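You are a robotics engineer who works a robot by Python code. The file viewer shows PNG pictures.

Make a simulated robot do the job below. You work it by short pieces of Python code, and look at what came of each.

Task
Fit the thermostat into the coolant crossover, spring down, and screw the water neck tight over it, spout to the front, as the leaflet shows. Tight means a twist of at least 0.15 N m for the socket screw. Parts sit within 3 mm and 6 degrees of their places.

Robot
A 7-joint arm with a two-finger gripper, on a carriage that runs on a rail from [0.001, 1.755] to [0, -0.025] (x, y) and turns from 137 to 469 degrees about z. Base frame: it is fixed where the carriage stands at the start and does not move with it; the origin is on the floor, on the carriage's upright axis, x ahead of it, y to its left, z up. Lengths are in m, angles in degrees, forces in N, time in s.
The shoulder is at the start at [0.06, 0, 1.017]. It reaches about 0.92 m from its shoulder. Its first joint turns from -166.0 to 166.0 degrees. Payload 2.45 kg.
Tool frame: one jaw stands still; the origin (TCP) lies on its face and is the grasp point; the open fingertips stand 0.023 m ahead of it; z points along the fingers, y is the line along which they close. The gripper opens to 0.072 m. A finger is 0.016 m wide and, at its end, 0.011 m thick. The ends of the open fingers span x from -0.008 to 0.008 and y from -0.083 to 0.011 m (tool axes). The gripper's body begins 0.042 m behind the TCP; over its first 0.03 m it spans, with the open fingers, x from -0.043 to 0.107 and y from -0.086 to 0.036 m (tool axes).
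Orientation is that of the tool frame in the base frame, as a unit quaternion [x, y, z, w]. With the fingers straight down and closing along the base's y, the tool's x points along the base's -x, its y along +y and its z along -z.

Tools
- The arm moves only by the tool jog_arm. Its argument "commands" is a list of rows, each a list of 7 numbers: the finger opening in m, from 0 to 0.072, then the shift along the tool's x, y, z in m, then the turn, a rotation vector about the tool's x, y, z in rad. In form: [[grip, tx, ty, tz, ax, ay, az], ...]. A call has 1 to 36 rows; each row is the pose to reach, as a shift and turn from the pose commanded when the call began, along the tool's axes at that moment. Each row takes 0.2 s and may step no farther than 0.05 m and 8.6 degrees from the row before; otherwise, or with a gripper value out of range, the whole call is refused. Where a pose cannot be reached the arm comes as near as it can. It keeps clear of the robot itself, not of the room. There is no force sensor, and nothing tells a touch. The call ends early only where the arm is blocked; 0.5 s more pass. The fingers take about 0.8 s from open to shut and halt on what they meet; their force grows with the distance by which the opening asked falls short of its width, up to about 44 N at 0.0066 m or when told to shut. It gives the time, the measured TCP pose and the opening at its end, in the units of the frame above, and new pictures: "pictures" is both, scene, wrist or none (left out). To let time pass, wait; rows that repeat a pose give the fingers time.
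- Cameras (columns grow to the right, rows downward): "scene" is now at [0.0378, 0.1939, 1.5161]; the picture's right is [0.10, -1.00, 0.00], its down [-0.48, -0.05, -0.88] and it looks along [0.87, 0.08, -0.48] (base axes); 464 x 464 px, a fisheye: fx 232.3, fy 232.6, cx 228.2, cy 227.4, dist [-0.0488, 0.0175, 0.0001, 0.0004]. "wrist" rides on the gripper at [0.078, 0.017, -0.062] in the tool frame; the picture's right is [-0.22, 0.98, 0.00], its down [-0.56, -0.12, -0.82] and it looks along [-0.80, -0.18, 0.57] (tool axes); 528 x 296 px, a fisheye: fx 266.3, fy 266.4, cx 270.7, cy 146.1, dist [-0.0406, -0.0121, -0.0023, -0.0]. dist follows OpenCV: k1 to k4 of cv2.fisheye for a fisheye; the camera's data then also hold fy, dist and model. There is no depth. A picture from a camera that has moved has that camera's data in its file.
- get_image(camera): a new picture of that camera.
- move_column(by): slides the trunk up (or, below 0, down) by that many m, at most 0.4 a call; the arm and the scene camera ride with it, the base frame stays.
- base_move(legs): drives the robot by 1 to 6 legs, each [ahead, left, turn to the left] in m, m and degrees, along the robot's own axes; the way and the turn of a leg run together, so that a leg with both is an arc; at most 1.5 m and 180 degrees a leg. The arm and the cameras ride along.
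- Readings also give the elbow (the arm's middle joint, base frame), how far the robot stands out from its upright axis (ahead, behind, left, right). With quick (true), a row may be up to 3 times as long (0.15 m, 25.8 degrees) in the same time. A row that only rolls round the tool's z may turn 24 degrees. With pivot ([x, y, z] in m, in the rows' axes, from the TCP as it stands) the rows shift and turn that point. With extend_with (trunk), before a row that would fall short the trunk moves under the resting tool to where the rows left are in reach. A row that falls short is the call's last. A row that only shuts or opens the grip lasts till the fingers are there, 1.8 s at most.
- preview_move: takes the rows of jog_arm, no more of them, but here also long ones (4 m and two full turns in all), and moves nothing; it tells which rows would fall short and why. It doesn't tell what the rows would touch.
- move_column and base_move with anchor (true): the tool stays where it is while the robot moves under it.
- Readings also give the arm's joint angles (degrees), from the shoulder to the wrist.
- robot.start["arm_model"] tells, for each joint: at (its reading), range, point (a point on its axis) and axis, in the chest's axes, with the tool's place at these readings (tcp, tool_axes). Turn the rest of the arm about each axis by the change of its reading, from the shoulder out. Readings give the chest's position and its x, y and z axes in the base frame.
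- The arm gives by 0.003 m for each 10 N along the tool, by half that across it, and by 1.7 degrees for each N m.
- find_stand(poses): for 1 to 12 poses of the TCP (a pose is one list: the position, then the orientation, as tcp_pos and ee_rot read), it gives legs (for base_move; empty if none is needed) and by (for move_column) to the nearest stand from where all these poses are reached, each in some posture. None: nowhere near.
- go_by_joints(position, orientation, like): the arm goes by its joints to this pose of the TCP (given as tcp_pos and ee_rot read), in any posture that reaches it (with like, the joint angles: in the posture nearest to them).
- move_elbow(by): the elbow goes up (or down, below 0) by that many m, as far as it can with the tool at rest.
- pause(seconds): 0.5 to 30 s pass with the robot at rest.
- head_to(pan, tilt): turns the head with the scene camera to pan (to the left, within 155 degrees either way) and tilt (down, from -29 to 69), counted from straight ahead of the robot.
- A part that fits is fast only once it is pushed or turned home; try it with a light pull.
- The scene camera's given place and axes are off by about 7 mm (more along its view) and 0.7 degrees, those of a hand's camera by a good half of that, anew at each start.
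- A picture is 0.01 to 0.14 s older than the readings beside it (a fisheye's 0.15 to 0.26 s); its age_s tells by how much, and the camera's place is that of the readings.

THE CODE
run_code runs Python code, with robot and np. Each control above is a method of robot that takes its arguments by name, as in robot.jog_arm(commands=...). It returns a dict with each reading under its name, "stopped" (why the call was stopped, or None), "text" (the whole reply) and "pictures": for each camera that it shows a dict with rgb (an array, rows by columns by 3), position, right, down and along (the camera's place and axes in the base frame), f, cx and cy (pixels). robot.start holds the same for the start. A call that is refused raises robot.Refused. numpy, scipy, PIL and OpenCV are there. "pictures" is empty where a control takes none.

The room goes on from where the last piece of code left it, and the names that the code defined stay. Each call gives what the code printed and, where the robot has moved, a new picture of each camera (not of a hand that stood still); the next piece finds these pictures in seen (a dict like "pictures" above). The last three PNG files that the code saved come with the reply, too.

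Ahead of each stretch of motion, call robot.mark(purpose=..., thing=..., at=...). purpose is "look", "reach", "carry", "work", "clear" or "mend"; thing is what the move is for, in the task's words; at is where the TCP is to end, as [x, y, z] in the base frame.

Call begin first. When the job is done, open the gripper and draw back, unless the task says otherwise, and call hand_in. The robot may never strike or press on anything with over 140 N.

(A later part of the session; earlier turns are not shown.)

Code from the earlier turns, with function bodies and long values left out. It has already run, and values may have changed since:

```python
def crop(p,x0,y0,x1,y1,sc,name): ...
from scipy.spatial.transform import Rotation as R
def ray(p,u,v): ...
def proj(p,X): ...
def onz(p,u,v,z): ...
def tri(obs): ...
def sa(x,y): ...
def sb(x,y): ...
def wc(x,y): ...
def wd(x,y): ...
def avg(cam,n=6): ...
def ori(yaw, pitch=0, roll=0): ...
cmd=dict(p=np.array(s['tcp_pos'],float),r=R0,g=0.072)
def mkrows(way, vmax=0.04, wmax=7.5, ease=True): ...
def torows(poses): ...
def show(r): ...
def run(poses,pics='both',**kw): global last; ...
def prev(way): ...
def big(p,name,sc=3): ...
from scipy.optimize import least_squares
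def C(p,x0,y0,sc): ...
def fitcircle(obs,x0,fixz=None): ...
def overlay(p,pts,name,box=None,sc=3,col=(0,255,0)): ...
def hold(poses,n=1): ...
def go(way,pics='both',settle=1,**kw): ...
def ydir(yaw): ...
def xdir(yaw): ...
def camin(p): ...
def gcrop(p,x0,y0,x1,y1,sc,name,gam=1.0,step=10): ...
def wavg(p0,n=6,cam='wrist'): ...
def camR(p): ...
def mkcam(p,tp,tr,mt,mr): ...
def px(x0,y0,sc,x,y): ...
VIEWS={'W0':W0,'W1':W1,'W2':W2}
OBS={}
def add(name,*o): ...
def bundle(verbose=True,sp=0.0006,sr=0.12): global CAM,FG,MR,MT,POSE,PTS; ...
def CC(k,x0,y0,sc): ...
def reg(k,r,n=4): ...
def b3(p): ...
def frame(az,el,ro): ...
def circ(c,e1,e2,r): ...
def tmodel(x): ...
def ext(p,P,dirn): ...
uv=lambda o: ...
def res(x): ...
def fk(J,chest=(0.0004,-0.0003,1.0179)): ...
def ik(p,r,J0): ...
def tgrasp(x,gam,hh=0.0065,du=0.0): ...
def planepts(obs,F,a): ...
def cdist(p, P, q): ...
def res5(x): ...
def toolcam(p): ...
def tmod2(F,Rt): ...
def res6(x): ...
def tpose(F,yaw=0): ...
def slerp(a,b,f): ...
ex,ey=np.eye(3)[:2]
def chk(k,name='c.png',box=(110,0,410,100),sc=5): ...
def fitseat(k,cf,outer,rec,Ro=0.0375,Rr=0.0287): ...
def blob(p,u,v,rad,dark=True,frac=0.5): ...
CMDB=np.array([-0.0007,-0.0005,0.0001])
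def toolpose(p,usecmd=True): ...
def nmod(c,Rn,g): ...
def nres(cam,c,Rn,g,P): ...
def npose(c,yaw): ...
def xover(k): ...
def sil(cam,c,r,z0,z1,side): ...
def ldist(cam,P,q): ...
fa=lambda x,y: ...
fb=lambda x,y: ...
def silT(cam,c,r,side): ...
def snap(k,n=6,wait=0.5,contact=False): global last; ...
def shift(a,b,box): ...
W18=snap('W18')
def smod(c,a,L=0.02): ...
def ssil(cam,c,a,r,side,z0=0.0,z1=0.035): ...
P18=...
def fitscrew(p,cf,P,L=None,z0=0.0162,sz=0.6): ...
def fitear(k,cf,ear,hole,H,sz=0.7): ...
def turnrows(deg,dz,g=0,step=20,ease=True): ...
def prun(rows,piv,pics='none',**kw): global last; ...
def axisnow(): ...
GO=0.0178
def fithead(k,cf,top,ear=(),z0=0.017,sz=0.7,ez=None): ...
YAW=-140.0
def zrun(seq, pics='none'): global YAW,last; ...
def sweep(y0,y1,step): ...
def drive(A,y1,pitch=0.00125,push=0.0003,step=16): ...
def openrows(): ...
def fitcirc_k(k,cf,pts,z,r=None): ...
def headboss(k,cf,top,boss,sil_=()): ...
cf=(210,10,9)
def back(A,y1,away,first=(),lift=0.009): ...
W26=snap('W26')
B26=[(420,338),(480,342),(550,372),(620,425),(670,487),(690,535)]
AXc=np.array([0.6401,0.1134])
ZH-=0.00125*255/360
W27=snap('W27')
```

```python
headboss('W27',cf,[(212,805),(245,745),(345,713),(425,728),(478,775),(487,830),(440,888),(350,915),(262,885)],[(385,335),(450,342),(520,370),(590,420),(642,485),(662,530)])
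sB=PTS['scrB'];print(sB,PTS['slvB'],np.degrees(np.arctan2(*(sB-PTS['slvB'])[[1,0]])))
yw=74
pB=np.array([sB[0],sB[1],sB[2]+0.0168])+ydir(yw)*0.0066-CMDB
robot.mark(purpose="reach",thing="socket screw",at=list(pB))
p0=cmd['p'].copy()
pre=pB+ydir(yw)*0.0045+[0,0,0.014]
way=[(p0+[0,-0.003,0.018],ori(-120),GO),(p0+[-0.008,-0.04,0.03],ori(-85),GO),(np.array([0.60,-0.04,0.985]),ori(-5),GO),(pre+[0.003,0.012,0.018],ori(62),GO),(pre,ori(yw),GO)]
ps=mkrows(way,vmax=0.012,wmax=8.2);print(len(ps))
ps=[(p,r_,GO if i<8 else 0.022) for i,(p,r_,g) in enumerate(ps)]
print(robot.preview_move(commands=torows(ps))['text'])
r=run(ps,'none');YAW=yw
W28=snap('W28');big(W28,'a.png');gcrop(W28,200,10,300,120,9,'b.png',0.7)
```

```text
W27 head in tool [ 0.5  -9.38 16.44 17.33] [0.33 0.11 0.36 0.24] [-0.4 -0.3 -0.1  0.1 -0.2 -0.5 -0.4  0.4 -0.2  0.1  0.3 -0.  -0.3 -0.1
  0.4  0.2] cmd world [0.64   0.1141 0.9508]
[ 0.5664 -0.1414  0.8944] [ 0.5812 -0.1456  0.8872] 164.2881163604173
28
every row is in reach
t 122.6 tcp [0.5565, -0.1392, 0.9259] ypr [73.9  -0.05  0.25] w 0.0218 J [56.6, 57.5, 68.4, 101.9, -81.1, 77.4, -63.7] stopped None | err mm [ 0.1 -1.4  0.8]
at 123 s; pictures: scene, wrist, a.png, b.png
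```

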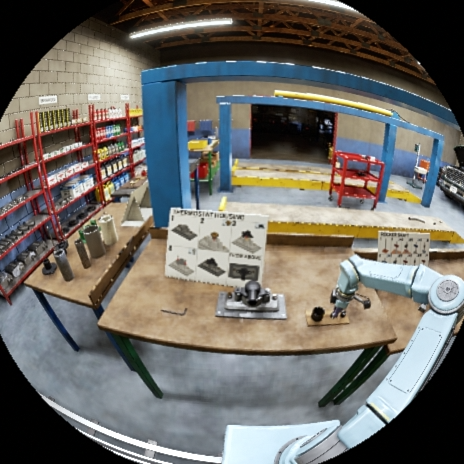

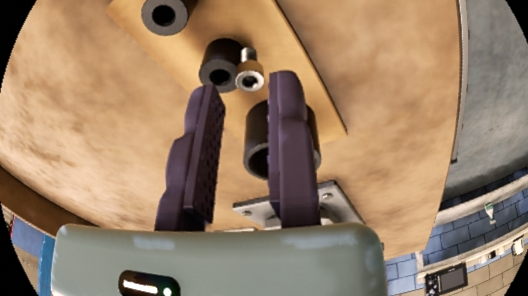

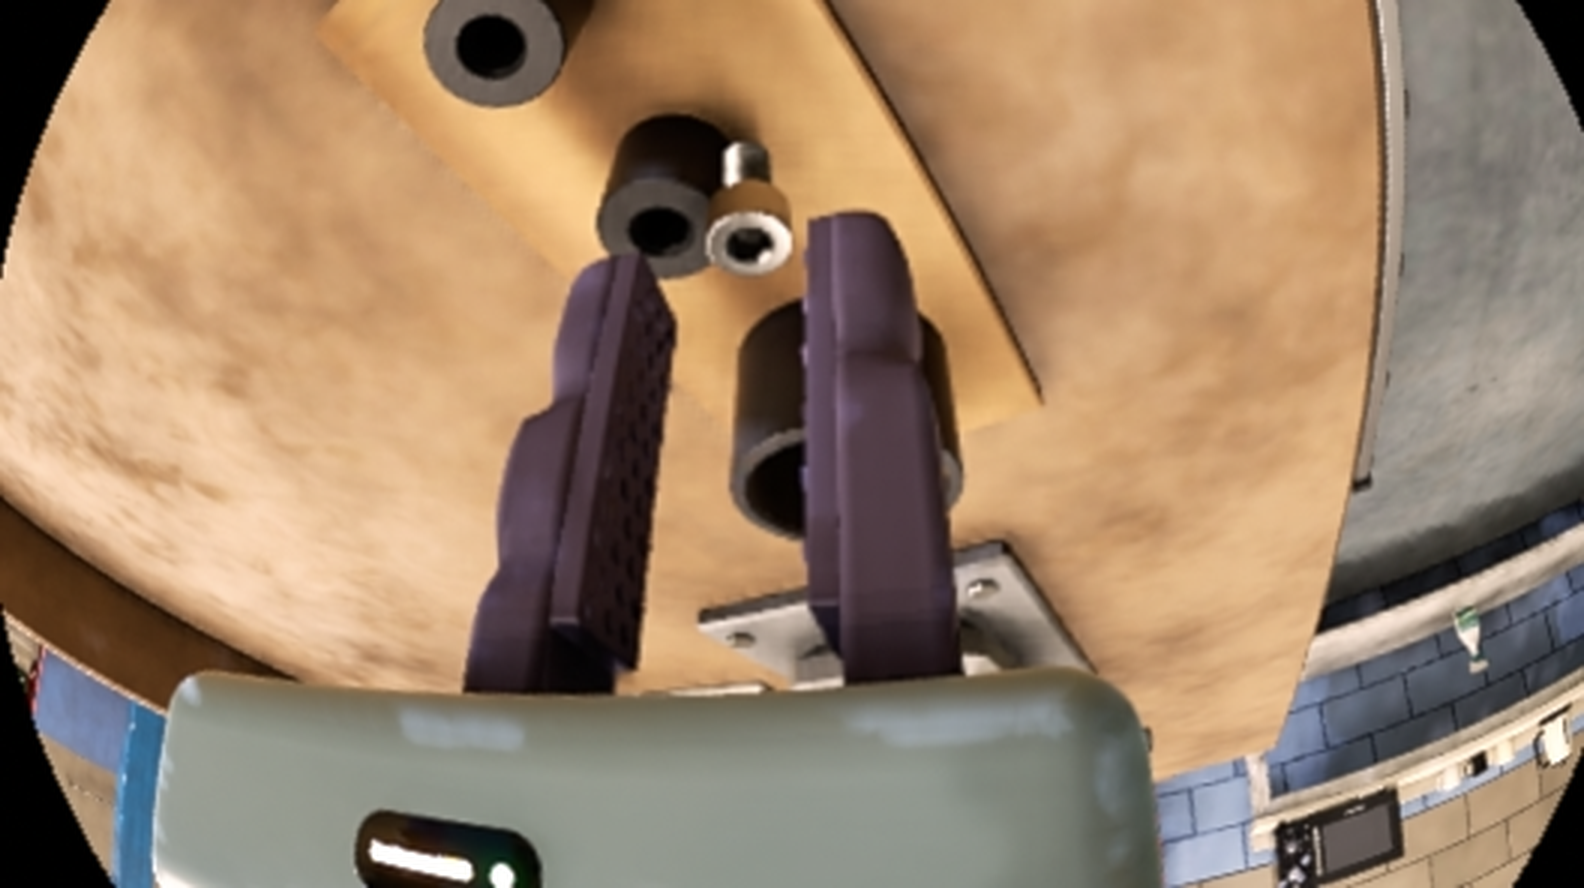

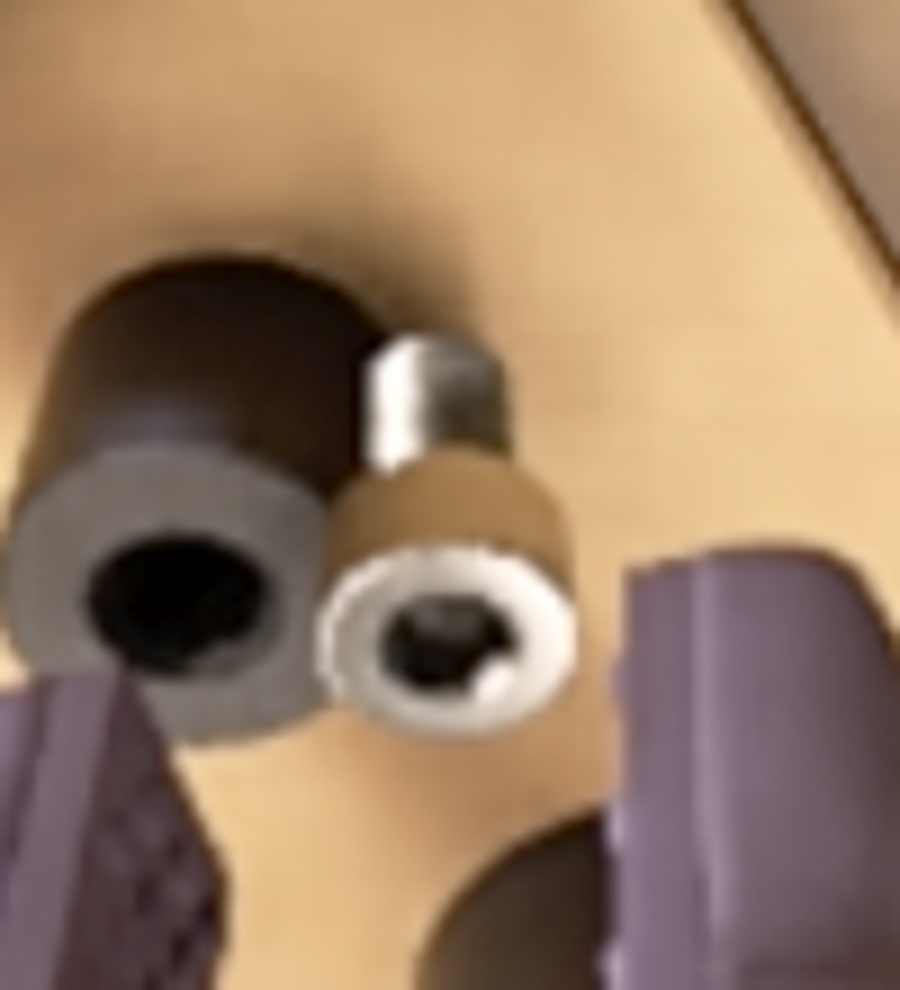

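```python
VIEWS['W28']=W28;c28=C(W28,200,10,9)
add('scrB',c28(447,640));add('slvB',c28(180,603));add('slvA',blob(W28,491/3-.5,45/3-.5,16),blob(W18,*px(210,20,9,465,198),13));OBS['slvA']=OBS['slvA'][:2];OBS.pop('slvA')
bundle(False,sp=0.0006,sr=0.1);CAM['W28']=mkcam(W28,*POSE['W28'],MT,MR)
tp,tr=POSE['W28'];hb=tr.inv().apply(PTS['scrB']-tp);sl=tr.inv().apply(PTS['slvB']-tp);print('head',hb,'sleeve',sl)
PB=dict(top=[(318,640),(345,580),(400,550),(460,542),(530,565),(578,635),(555,705),(470,742),(380,722)],bot=[(345,505),(400,463),(460,447),(520,468),(560,520)],tip=[(378,355),(425,332),(470,343),(497,372)],sl=[(366,400),(367,450)],sr=[(510,410),(514,450)])
c_,a_,L_=fitscrew(W28,(200,10,9),PB,L=0.016,z0=hb[2])
c_,a_,L_=fitscrew(W28,(200,10,9),PB,L=0.0145,z0=hb[2])
tc=toolcam(W28)
def rs(x): return np.r_[[cdist(tc,circ(x*1e-3,ex,ey,0.0107),px(200,10,9,*q))/.4 for q in [(5,580),(45,495),(130,448),(200,443),(290,480),(290,728),(200,745),(25,660)]],(x[2]-sl[2]*1e3)/0.7]
print(least_squares(rs,sl*1e3).x)
```

```text
mount [ 0.0732  0.0157 -0.0596] [-4.69 -1.04  1.91 -0.07  0.19  0.04] sd [0.33 0.22 0.45 0.1  0.08 0.07] fg [ 7.4665  0.7322 22.9408] scene [ 2.77  0.69 -0.1   0.12  0.09 -0.02] cost 67.14332592272486
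W0 [ 0.37  0.71 -0.09  0.04 -0.03 -0.  ] pose-cmd [-0.   0.5 -0.4] [-0.04 -0.03  0.02]
W1 [-0.84 -0.76 -0.13  0.01  0.08 -0.09] pose-cmd [-0.9 -1.6  0.7] [ 0.11 -0.1   0.05]
W2 [ 0.27  0.54  0.24 -0.01  0.04  0.18] pose-cmd [ 0.  -0.7  0.4] [-0.15  0.07 -0.12]
W3 [ 0.39 -0.55  0.46 -0.03 -0.05 -0.04] pose-cmd [-0.3 -1.1 -0.1] [-0.23 -0.08 -0.05]
W4 [-0.23  0.11  0.06 -0.06  0.01  0.04] pose-cmd [-1.1 -0.  -0.8] [-0.36  0.07  0.1 ]
W5 [-0.3   0.09 -0.07 -0.01  0.01 -0.02] pose-cmd [-1.5  0.5  0.7] [ 0.13 -0.05 -0.01]
W6 [ 0.42  0.17 -0.68  0.07 -0.06 -0.07] pose-cmd [-0.7  0.1 -0.1] [ 0.11 -0.   -0.14]
W7 [ 0.02  0.3   0.36  0.01 -0.    0.  ] pose-cmd [-0.8  0.2  0.8] [-0.17  0.19 -0.3 ]
W8 [ 0. -0.  0. -0. -0.  0.] pose-cmd [-1.  -0.7 -0.1] [-0.07  0.04 -0.11]
W9 [ 0. -0. -0. -0.  0. -0.] pose-cmd [-0.3 -0.5  0.3] [-0.01  0.05 -0.24]
W10 [-0. -0.  0.  0.  0. -0.] pose-cmd [-1.  -1.3  0.7] [0.02 0.07 0.13]
W11 [-0.27  3.33  1.5   0.1   0.02 -0.05] pose-cmd [-1.   2.4  1.1] [ 0.15  0.31 -0.05]
W12 [ 0.26 -0.4  -0.84 -0.05 -0.04  0.  ] pose-cmd [-1.1 -1.5 -0. ] [-0.01 -0.03  0.13]
W13 [ 0.2  -0.13  0.07 -0.01 -0.01 -0.  ] pose-cmd [-0.6 -0.1  0.6] [-0.08 -0.03  0.16]
W14 [-0.09  0.13 -0.14  0.02  0.   -0.01] pose-cmd [-0.3 -0.1  0.8] [-0.04 -0.12  0.23]
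W15 [-0.4  -0.24  0.22 -0.04  0.03 -0.  ] pose-cmd [-0.  -0.5  0.6] [-0.08 -0.12  0.28]
W16 [ 0.  0.  0.  0.  0. -0.] pose-cmd [-0.9  0.1  0.1] [ 0.14  0.13 -0.12]
W17 [-0.48 -0.34 -0.38 -0.01  0.02  0.03] pose-cmd [-1.3 -0.1 -0.2] [ 0.12  0.15 -0.09]
W18 [0. 0. 0. 0. 0. 0.] pose-cmd [-0.8 -0.9 -0.3] [ 0.14 -0.22 -0.08]
W28 [ 0.52 -1.08 -0.24 -0.01 -0.01 -0.  ] pose-cmd [-0.3 -1.6  0.4] [ 0.14  0.18 -0.19]
head [-0.0012 -0.0103  0.0309] sleeve [-0.0012 -0.0257  0.0382]
screw [ -0.86 -10.16  29.92  10.13  -1.43  16.32] sd [0.33 0.13 0.43 0.37 0.34 0.1 ] [ 0.2 -1.1 -1.7 -1.9 -1.1  0.1 -1.5 -2.1 -0.7  2.2  1.7  0.7  1.2  1.3
 -0.9  3.8  2.1 -2.2 -0.2 -0.1 -0.8 -0.6 -0.6  0.7 -0.3  1.1]
screw [ -0.54 -10.05  29.59  12.38  -0.85  14.94] sd [0.33 0.13 0.43 0.39 0.35 0.1 ] [ 0.3 -1.3 -2.  -2.2 -1.3  0.2 -1.8 -2.5 -1.1  2.5  2.   0.9  1.6  1.3
 -0.7  4.   2.3 -1.9 -0.2 -0.  -0.9 -0.7 -0.8  0.9 -0.2  1.5]
[ -1.9179 -25.2059  38.9205]
at 123 s; pictures: c.png
```

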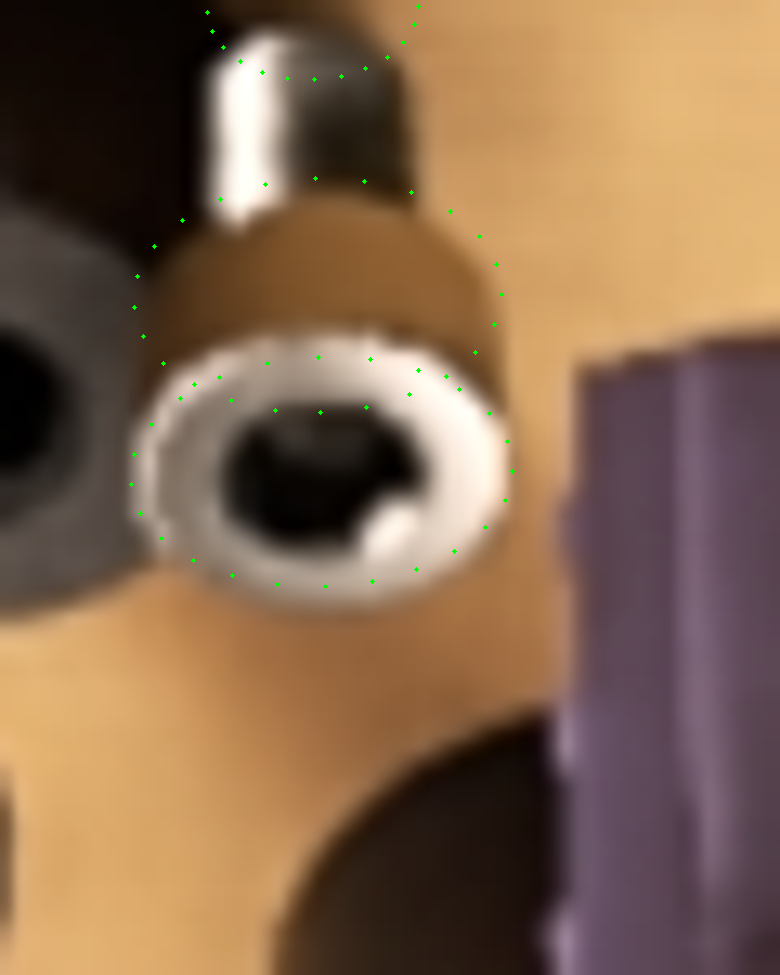

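```python
def fitscrew(p,cf,P,L=None,c0=(0,-6.6,17),sz=0.6,box=(225,30,285,120)):
    tc=toolcam(p);f=lambda q:px(*cf,*q)
    def near(circle,a,c):
        v=tc['position']-c;v=v-a*(v@a);k=(circle-circle.mean(0))@v/np.linalg.norm(v)
        i=np.argmax(k);return np.roll(circle,-i+20,0)[:41]
    def rs(x):
        c=x[:3]*1e-3;a=np.array([np.radians(x[3]),np.radians(x[4]),1]);a/=np.linalg.norm(a);m=smod(c,a,x[5]*1e-3)
        o=[cdist(tc,m['top'],f(q)) for q in P['top']]+[ldist(tc,near(m[k],a,c),f(q)) for k in ('bot','tip') for q in P.get(k,[])]
        for k in ('sl','sr'):
            o+=[min((ldist(tc,ssil(tc,c,a,0.004,sd),f(q)) for sd in(1,-1)),key=abs) for q in P.get(k,[])]
        return np.r_[np.array(o)/0.35,(x[2]-c0[2])/sz,x[3]/(0.7 if L is None else 5),x[4]/3,0 if L is None else (x[5]-L*1e3)/0.1]
    o=least_squares(rs,[*c0,0,0,15.5]);x=o.x
    print('screw',x.round(2),'sd',np.sqrt(np.diag(np.linalg.inv(o.jac.T@o.jac))).round(2),(o.fun*.35).round(1))
    c=x[:3]*1e-3;a=np.array([np.radians(x[3]),np.radians(x[4]),1]);a/=np.linalg.norm(a)
    overlay(tc,np.vstack([v[::3] for v in smod(c,a,x[5]*1e-3).values()]),'c.png',box,11)
    return c,a,x[5]*1e-3
c_,a_,L_=fitscrew(W28,(200,10,9),PB,L=0.0155,c0=hb*1e3)
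```

```text
screw [ -1.8  -10.37  31.02  -0.38  -5.44  15.52] sd [0.33 0.14 0.43 0.43 0.31 0.1 ] [-0.2 -0.5 -0.2 -0.1  0.3  0.2 -0.6 -0.2  0.7  0.9  0.5 -0.4 -0.1  0.4
 -0.4 -0.4  0.2  0.5 -0.   0.   0.3  0.3  0.1 -0.  -0.6  0.1]
at 123 s; pictures: c.png
```

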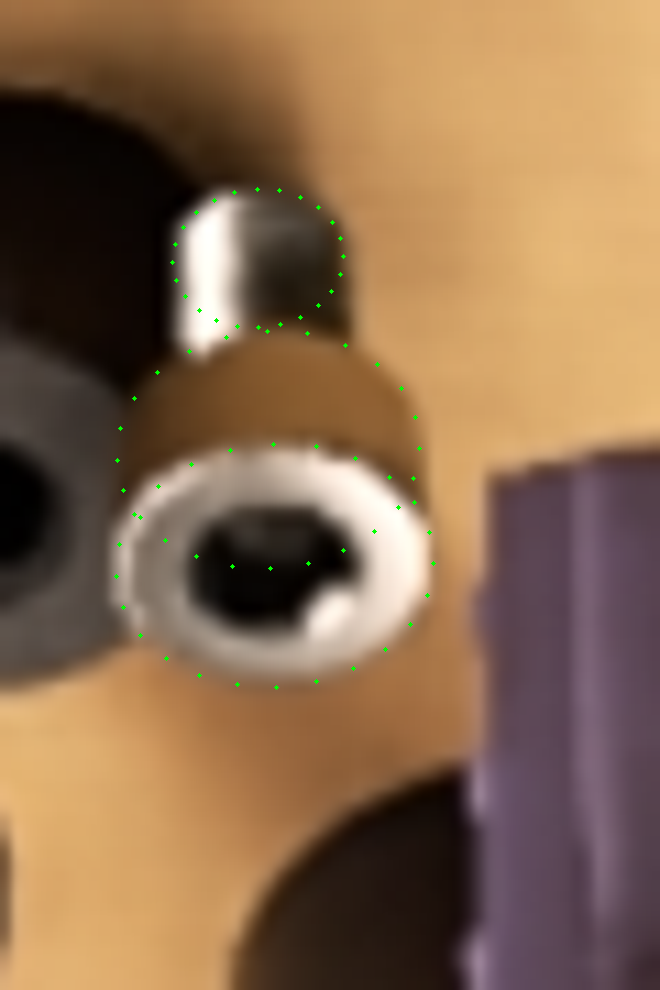

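```python
rg=cmd['r'];p0=cmd['p'].copy();T=lambda x,y,z:p0+rg.apply([x*1e-3,y*1e-3,z*1e-3])
robot.mark(purpose="reach",thing="socket screw",at=list(T(-1.8,-3.1,14.5)))
ps=[(T(-1.4,-0.8,5),rg,0.022),(T(-1.8,-1.3,11),rg,0.022),(T(-1.8,-1.8,14.5),rg,0.022),(T(-1.8,-3.1,14.5),rg,0.022),(T(-1.8,-3.1,14.5),rg,0.022),(T(-1.8,-3.1,14.5),rg,0),(T(-1.8,-3.1,14.5),rg,0)]
r=run(ps,'none')
if 0.009<r['width']<0.0145:
    robot.mark(purpose="carry",thing="socket screw",at=[0.634,0.217,0.975])
    r=run([(T(-1.8,-3.1+y,14.5-z),rg,0) for y,z in ((0.7,3),(1.5,11),(2,22),(2,30))],'none')
W29=snap('W29');big(W29,'a.png');gcrop(W29,210,20,310,130,9,'b.png',0.7)
```

```text
t 125.1 tcp [0.5597, -0.1381, 0.9109] ypr [74.06  0.07 -0.09] w 0.0113 J [56.0, 59.0, 67.8, 101.9, -82.8, 76.6, -62.4] stopped None | err mm [-0.2 -1.2  0.3]
t 126.2 tcp [0.5582, -0.1354, 0.9403] ypr [74.06  0.    0.  ] w 0.0113 J [56.6, 56.1, 69.3, 101.2, -80.0, 78.7, -65.0] stopped None | err mm [ 0.3  1.  -0.3]
at 127 s; pictures: scene, wrist, a.png, b.png
```

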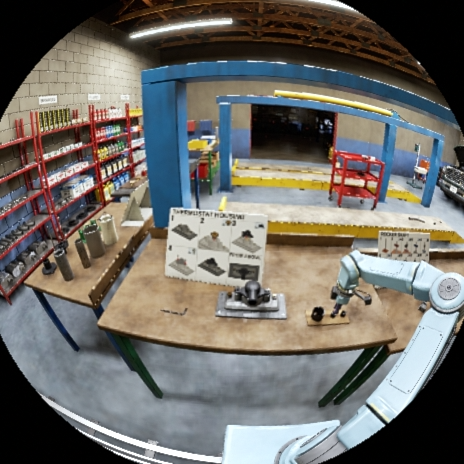

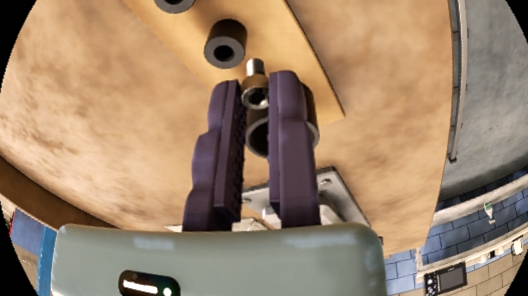

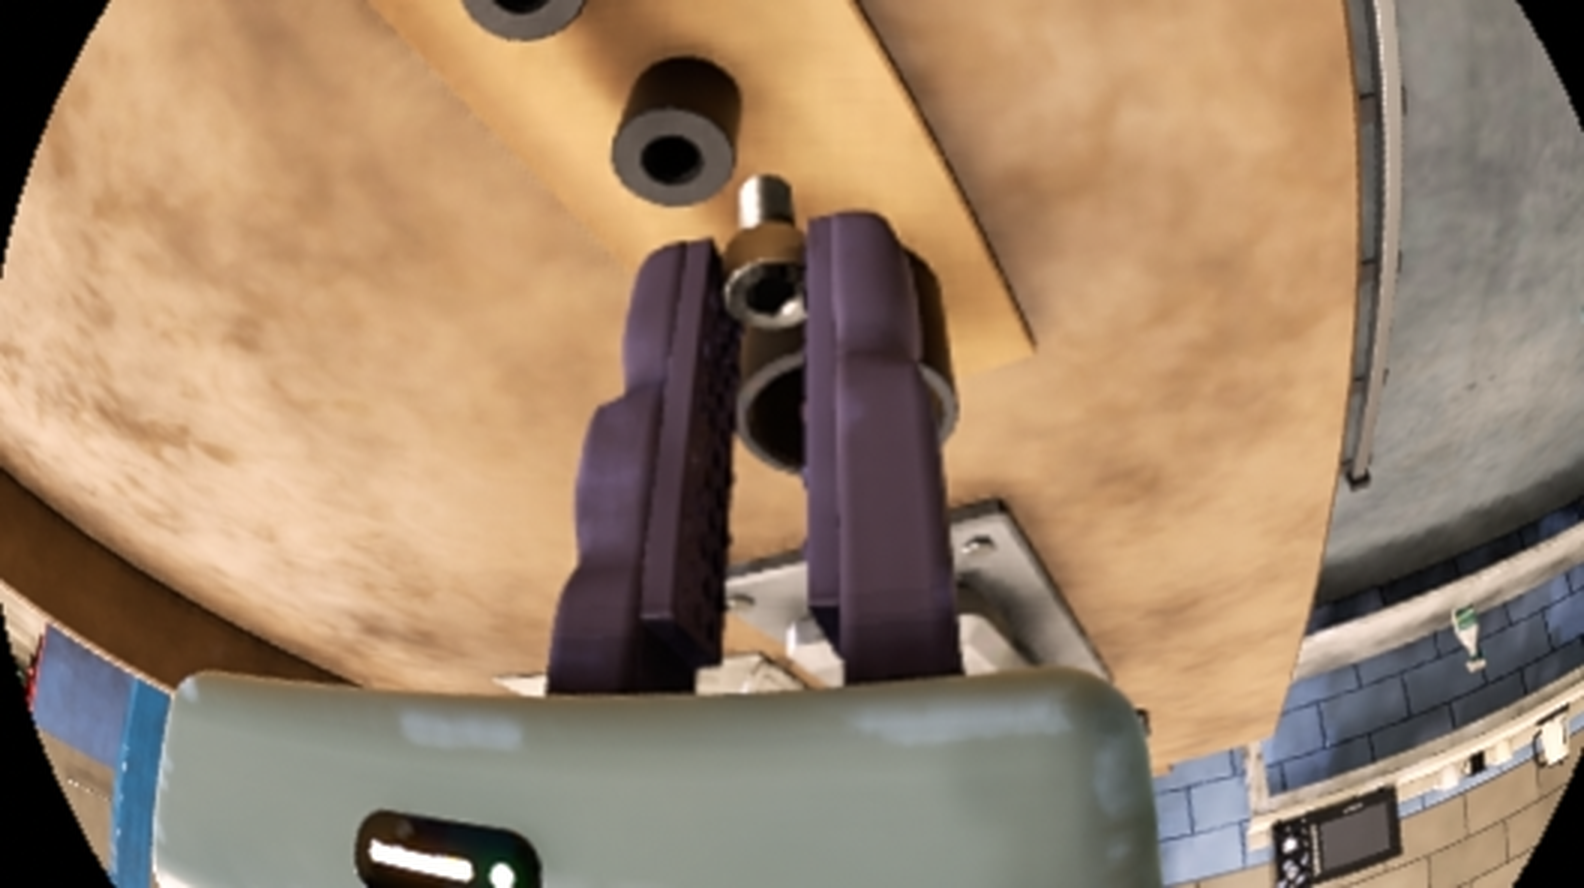

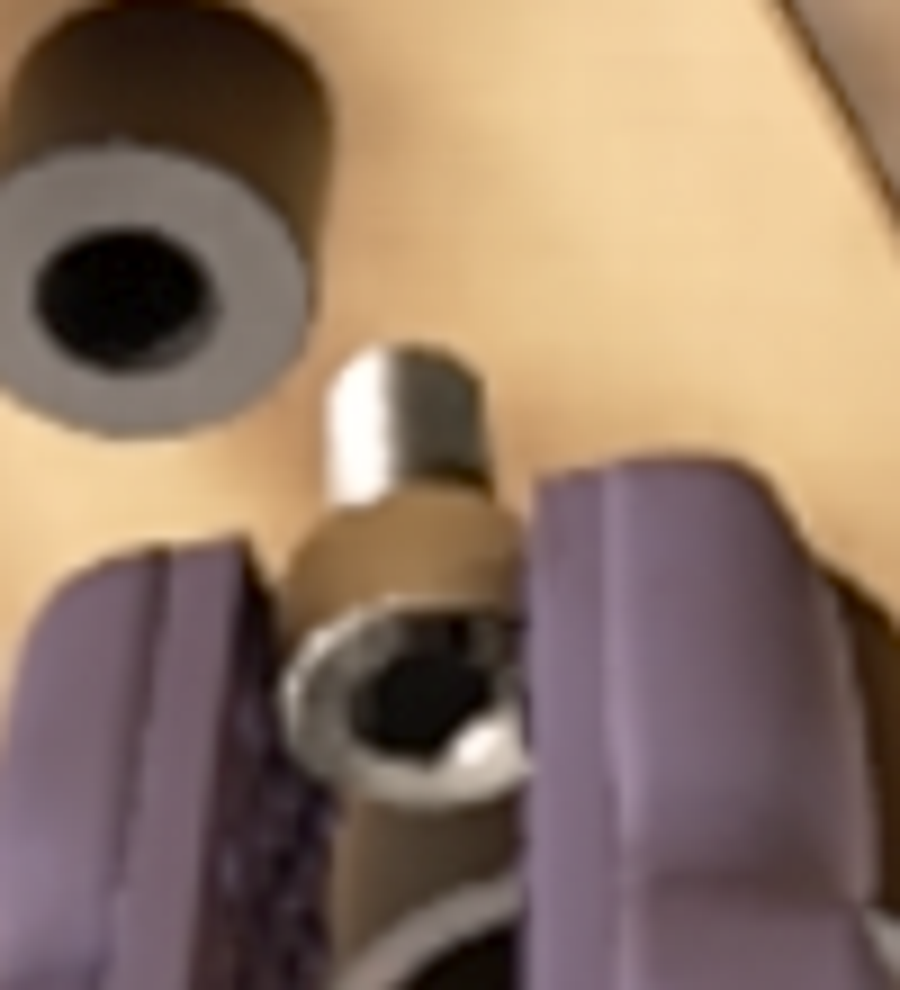

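```python
P29=dict(top=[(280,695),(308,638),(365,603),(425,594),(490,608),(303,760),(365,797),(440,806),(510,788)],bot=[(305,550),(365,505),(430,488),(490,500)],tip=[(345,365),(400,342),(450,355),(478,385)],sl=[(328,420),(331,480)],sr=[(486,420),(491,475)])
cB,aB,LB=fitscrew(W29,(210,20,9),P29,L=0.0157,c0=(0,-6.6,17))
print(cB+aB*(0.008+LB))
cA,aA,LA=fitscrew(W18,(210,20,9),P18,L=0.0157,c0=(0,-6.6,17))
cB,aB,LB=fitscrew(W29,(210,20,9),P29,L=0.0157,c0=(0,-6.6,17))
```

```text
screw [-0.02 -6.05 17.45 -1.19 -4.82 15.74] sd [0.33 0.15 0.38 0.39 0.31 0.1 ] [-0.3 -0.5 -0.5 -0.3  0.3  0.2  0.4  0.1 -0.3  1.   0.9  0.2  0.  -0.4
 -0.3  0.1  0.1 -0.3 -0.1  0.1  0.1  0.3 -0.1 -0.6  0.2]
[-0.0005 -0.008   0.0411]
screw [-1.74 -6.81 17.88 -1.19 -0.5  15.71] sd [0.33 0.14 0.37 0.38 0.3  0.1 ] [-0.1 -0.2 -0.4 -0.3  0.1  0.6 -0.1  0.4  0.3 -0.1  0.9  0.6  0.2 -0.4
 -0.6 -0.2  0.3  0.4 -0.1  0.3  0.4  0.5 -0.1 -0.1  0.1]
screw [-0.02 -6.05 17.45 -1.19 -4.82 15.74] sd [0.33 0.15 0.38 0.39 0.31 0.1 ] [-0.3 -0.5 -0.5 -0.3  0.3  0.2  0.4  0.1 -0.3  1.   0.9  0.2  0.  -0.4
 -0.3  0.1  0.1 -0.3 -0.1  0.1  0.1  0.3 -0.1 -0.6  0.2]
at 127 s; pictures: c.png
```

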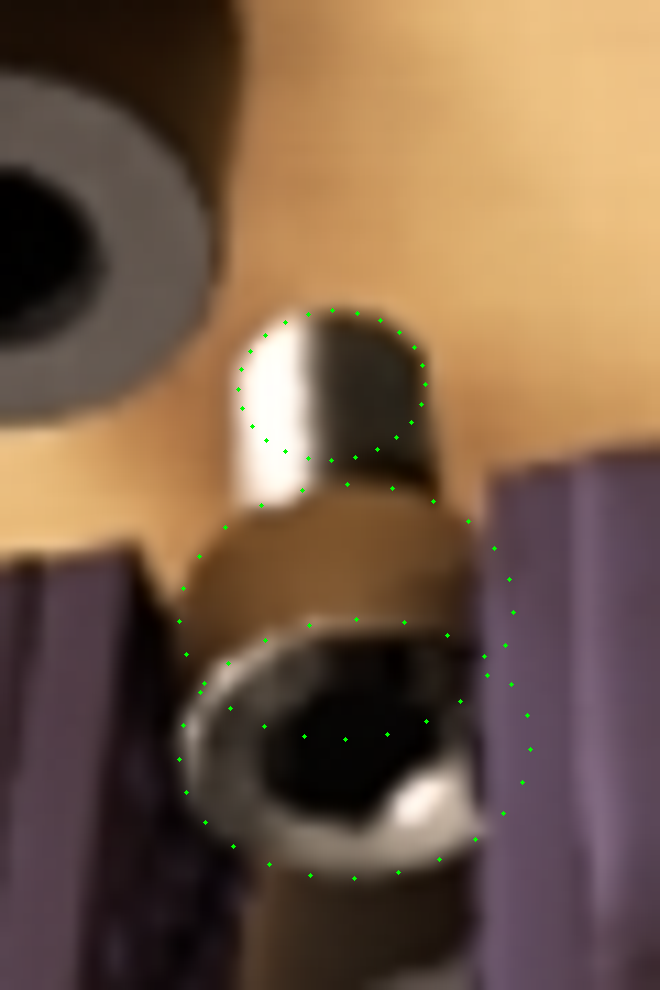

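```python
aB=np.array([np.radians(-0.3),np.radians(-4.5),1]);aB/=np.linalg.norm(aB)
cB=np.array([0.0003,-0.0060,0.0171]);tipB=cB+aB*0.0237
ax=np.cross(aB,[0,0,1]);RB=R.from_rotvec(ax/np.linalg.norm(ax)*np.arcsin(np.linalg.norm(ax)))  # takes aB to +z
def bpose(tip,yw):
    r=ori(yw)*RB;return np.array(tip)-r.apply(tipB),r
HLc=np.array([0.6402,0.1136+0.1041,0.9422])
pH,rH=bpose(HLc+[0,0.001,0.0035],125);print(rH.apply(aB))
robot.mark(purpose="carry",thing="socket screw",at=list(pH-[0,0,0.012]))
r_=cmd['r']
way=[(np.array([0.57,-0.09,0.985]),slerp(r_,rH,0.15),0),(np.array([0.61,0.06,1.028]),slerp(r_,rH,0.6),0),(pH+[0,-0.025,0.042],slerp(r_,rH,0.98),0),(pH+[0,0,0.03],rH,0),(pH+[0,0,0.005],rH,0)]
ps=mkrows(way,vmax=0.028)+[(pH,rH,0)];print(len(ps),robot.preview_move(commands=torows(ps))['text'])
r=run(ps,'none')
W30=snap('W30');big(W30,'a.png');gcrop(W30,210,10,310,120,9,'b.png',0.6)
print(shift(W29,W30,(243,82,268,110)))
```

```text
[-0. -0. -1.]
17 every row is in reach
t 130.4 tcp [0.6351, 0.2151, 0.9868] ypr [124.93   0.33   4.61] w 0.0113 J [7.2, 60.6, 64.7, 69.4, -83.6, 101.7, -104.6] stopped None | err mm [-1.1 -1.3 -0.1]
(array([0.4 , 1.08], dtype=float32), 0.515)
at 131 s; pictures: scene, wrist, a.png, b.png
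```

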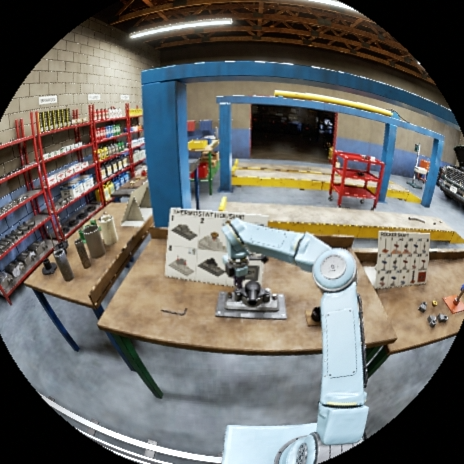

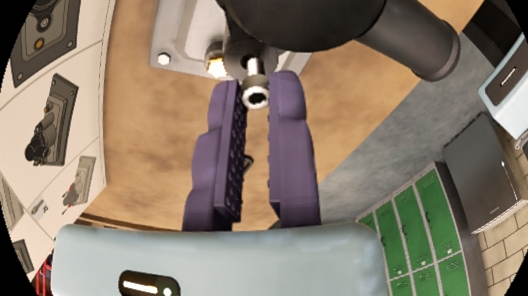

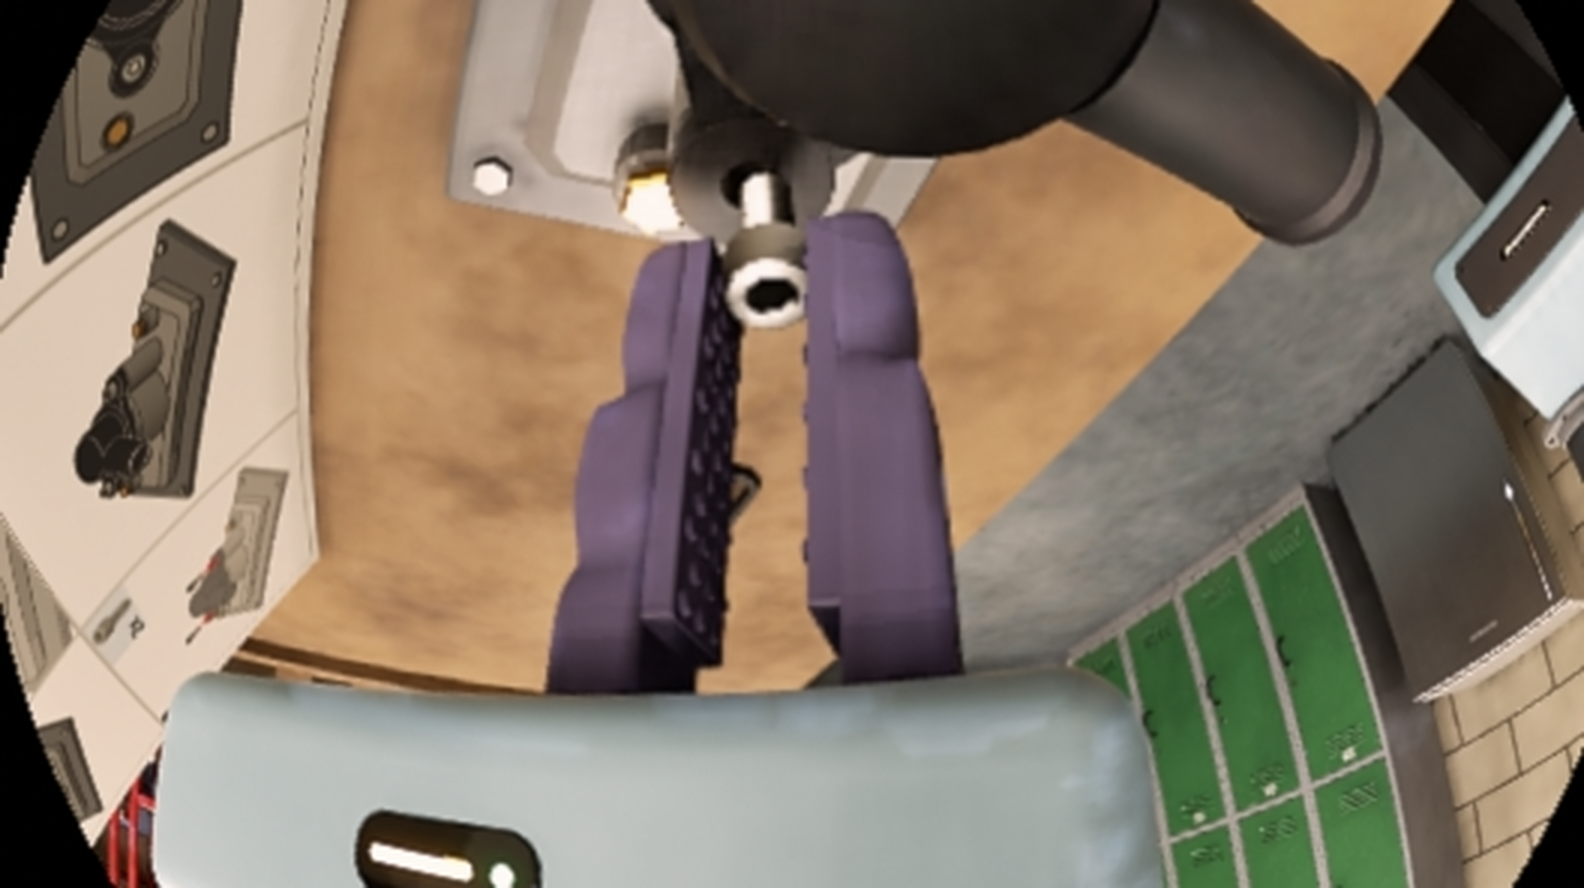

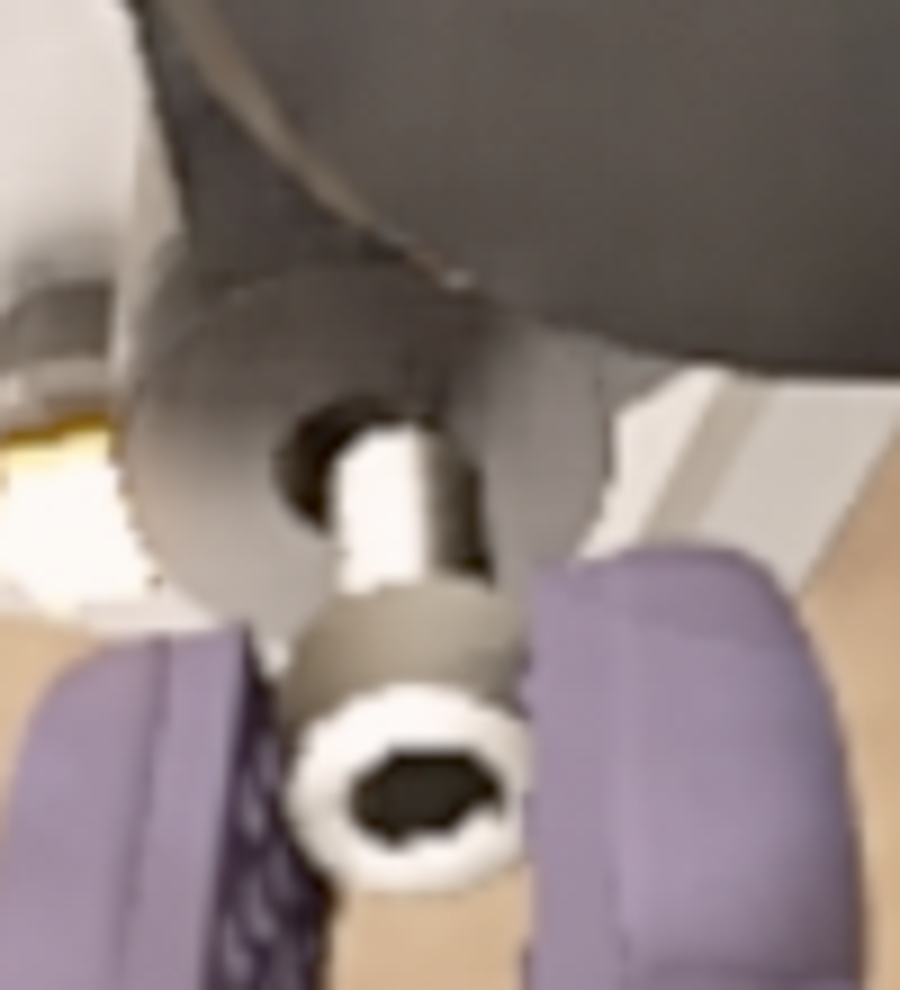

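```python
h=fitear('W30',(210,10,9),[(120,450),(140,370),(200,305),(280,272),(600,375),(612,450),(595,520),(135,520),(170,585),(215,622)],[(272,468),(300,418),(365,397),(430,415),(290,510),(320,530)],HLc)
tp,tr=POSE['W30'];tipw=tp+tr.apply(tipB);print('tip world',tipw,'hole-tip world',tr.apply(h-tipB)*1e3,'hole in cmd',cmd['p']+cmd['r'].apply(h))
c_,a_,L_=fitscrew(W30,(210,10,9),{k:[(x,y+90) for x,y in v] for k,v in P29.items()},L=0.0157,c0=(0,-6.6,17));print(tr.apply(h-c_-a_*0.0237)*1e3)
print('bolt4',onz(CAM['W30'],492/3-.5,178/3-.5,0.870),onz(CAM['W15'],1141/3-.5,121/3-.5,0.870),onz(CAM['W13'],1187/3-.5,157/3-.5,0.870))
cam=dict(CAM['W30']);cam['rgb']=((cam['rgb']/255.)**0.7*255).astype(np.uint8)
overlay(cam,np.vstack([circ(HLc-[0,0,0.0082],ex,ey,0.0146),circ(HLc-[0,0,0.03],ex,ey,0.0146)[::2]]),'a.png',(200,0,300,100),9)
```

```text
hole in tool [ -0.32 -10.42  44.26] pred [ 1.01 -9.04 44.36] [0.29 0.13 0.42] [-0.3  0.4  0.6 -0.1  0.5 -0.1 -0.3 -0.8  0.   0.4  0.2 -0.2 -0.5 -0.2
  0.1  0.1 -0.1] world [0.6406 0.2196 0.9422]
tip world [0.639  0.2179 0.9459] hole-tip world [ 1.5953  1.687  -3.7239] hole in cmd [0.6418 0.2204 0.942 ]
screw [-0.02 -6.05 17.45 -1.19 -4.82 15.74] sd [0.33 0.15 0.38 0.39 0.31 0.1 ] [-0.3 -0.5 -0.5 -0.3  0.3  0.2  0.4  0.1 -0.3  1.   0.9  0.2  0.  -0.4
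 -0.3  0.1  0.1 -0.3 -0.1  0.1  0.1  0.3 -0.1 -0.6  0.2]
[ 1.8615  1.0442 -3.3735]
bolt4 [0.6919 0.2832 0.87  ] [0.6919 0.2823 0.87  ] [0.6914 0.282  0.87  ]
at 131 s; pictures: c.png, a.png
```

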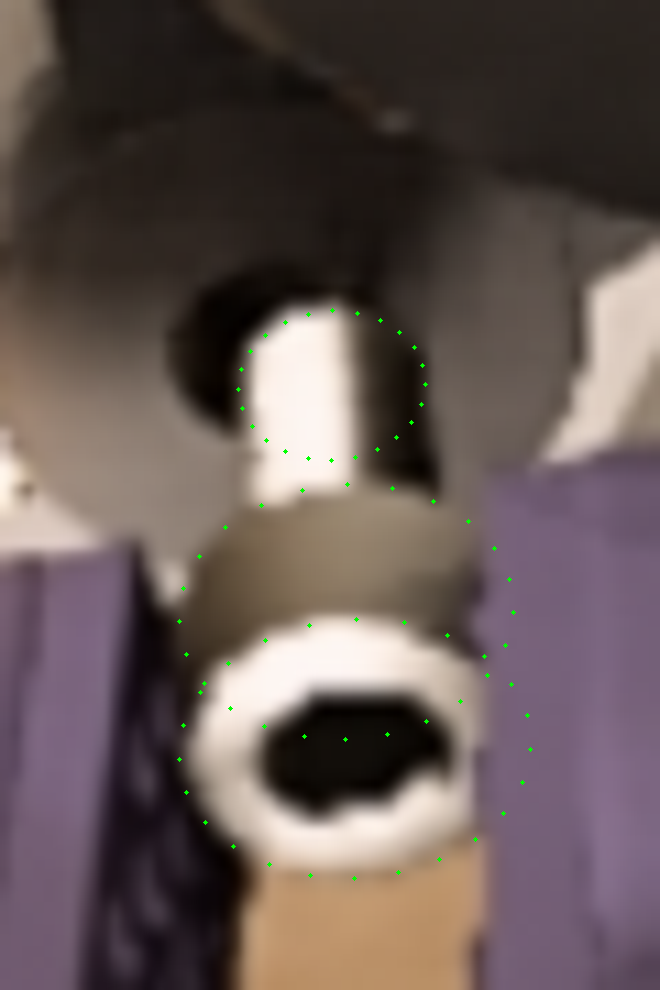

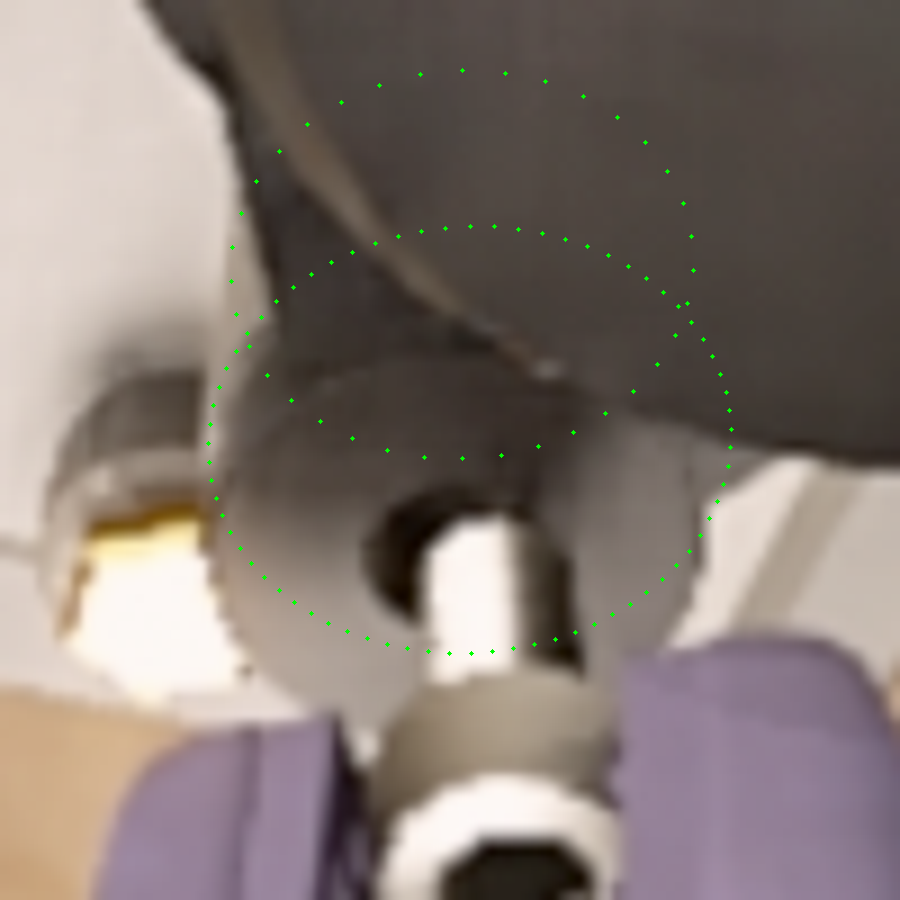

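```python
p0=cmd['p'].copy();rg=cmd['r']
ps=[(p0+[0.0017,0.0013,-0.001],rg,0),(p0+[0.0017,0.0013,-0.004],rg,0),(p0+[0.0017,0.0012,-0.0078],rg,0)]
r=run(ps,'none')
W31=snap('W31');gcrop(W31,210,10,310,120,9,'b.png',0.6)
print(shift(W30,W31,(243,82,268,110)))
```

```text
t 132.0 tcp [0.6371, 0.2177, 0.9788] ypr [124.93   0.33   4.61] w 0.0113 J [6.9, 61.3, 64.2, 69.2, -83.7, 100.9, -104.2] stopped None | err mm [-0.8  0.1 -0.3]
(array([0.05, 0.01], dtype=float32), 0.998)
at 132 s; pictures: scene, wrist, b.png
```

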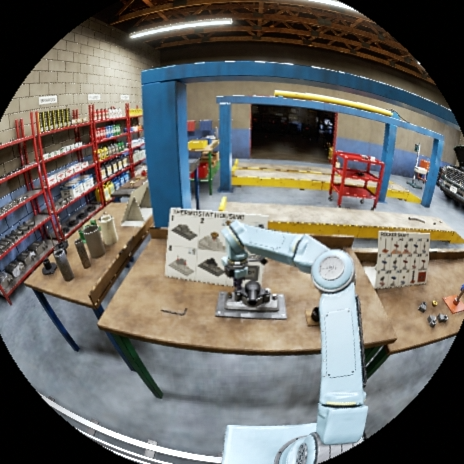

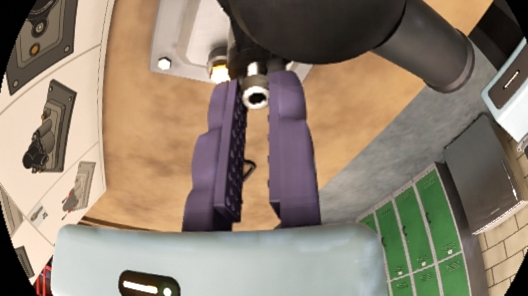

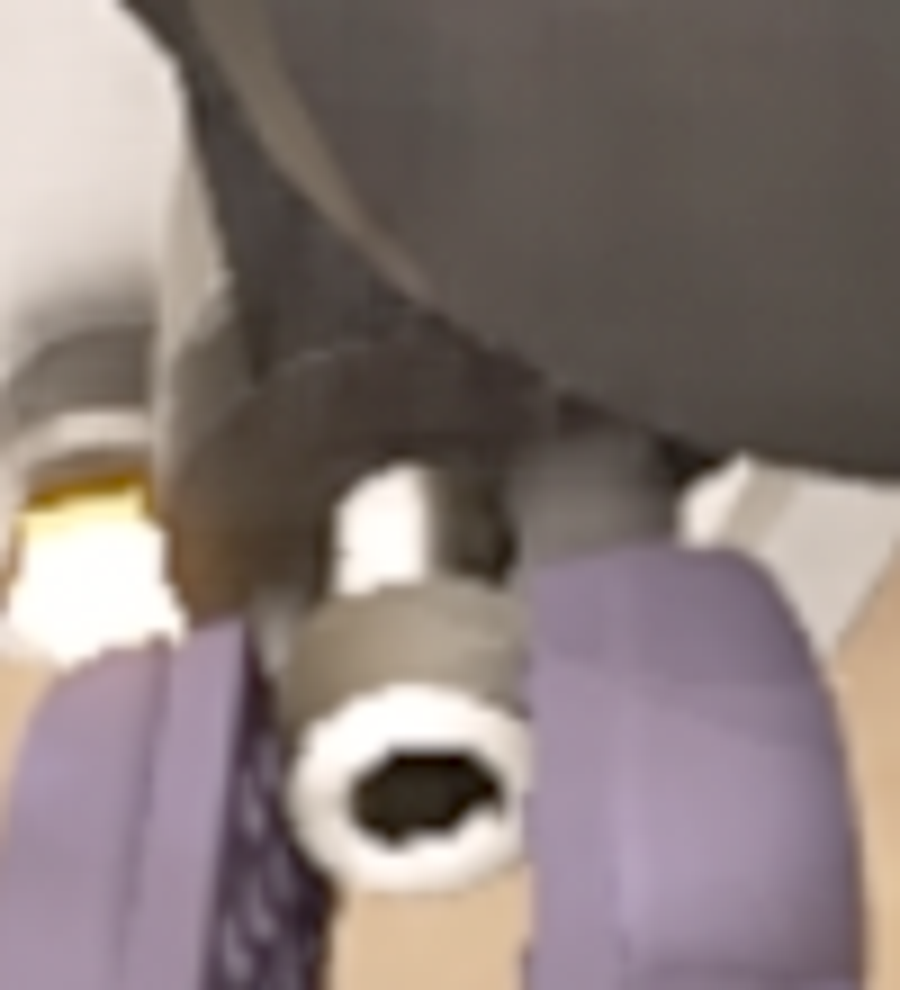

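```python
tip0=cmd['p']+cmd['r'].apply(tipB);print(tip0)
robot.mark(purpose="work",thing="socket screw",at=list(bpose([0.6402,0.2177,0.931],-125)[0]))
seq=[(np.array([0.6414,0.2187,0.9362]),125),(np.array([0.6413,0.2186,0.9335]),125),(np.array([0.6413,0.2186,0.9318]),123)]
n=30
for i in range(1,n+1):
    f=i/n;y=123-248*f
    xy=np.array([0.6413,0.2186])+(np.array([0.6402,0.2177])-[0.6413,0.2186])*min(1,f*1.6)
    seq.append((np.array([*xy,0.9316-0.00125*(125-y)/360]),y))
rows=[]
for t,y in seq:
    p,r_=bpose(t,y);rows.append([0.0,*map(float,cmd['r'].inv().apply(p-cmd['p'])),*map(float,aB*np.radians(125-y))])
print(np.degrees((cmd['r']*R.from_rotvec(rows[-1][4:])*r_.inv()).magnitude()),robot.preview_move(commands=rows)['text'])
last=r=robot.jog_arm(commands=rows);cmd.update(p=p,r=r_,g=0);show(r)
W32=snap('W32',contact=True);gcrop(W32,210,10,310,120,9,'b.png',0.6);big(W32,'a.png')
```

```text
[0.6419 0.2199 0.9379]
1.281506630140678e-14 every row is in reach
t 139.7 tcp [0.6426, 0.213, 0.9725] ypr [-125.42    0.25    4.26] w 0.0113 J [5.2, 54.6, 52.7, 74.9, -71.7, 83.5, 152.0] stopped None | err mm [-1.2 -1.7  0.6]
at 140 s; pictures: scene, wrist, b.png, a.png
```

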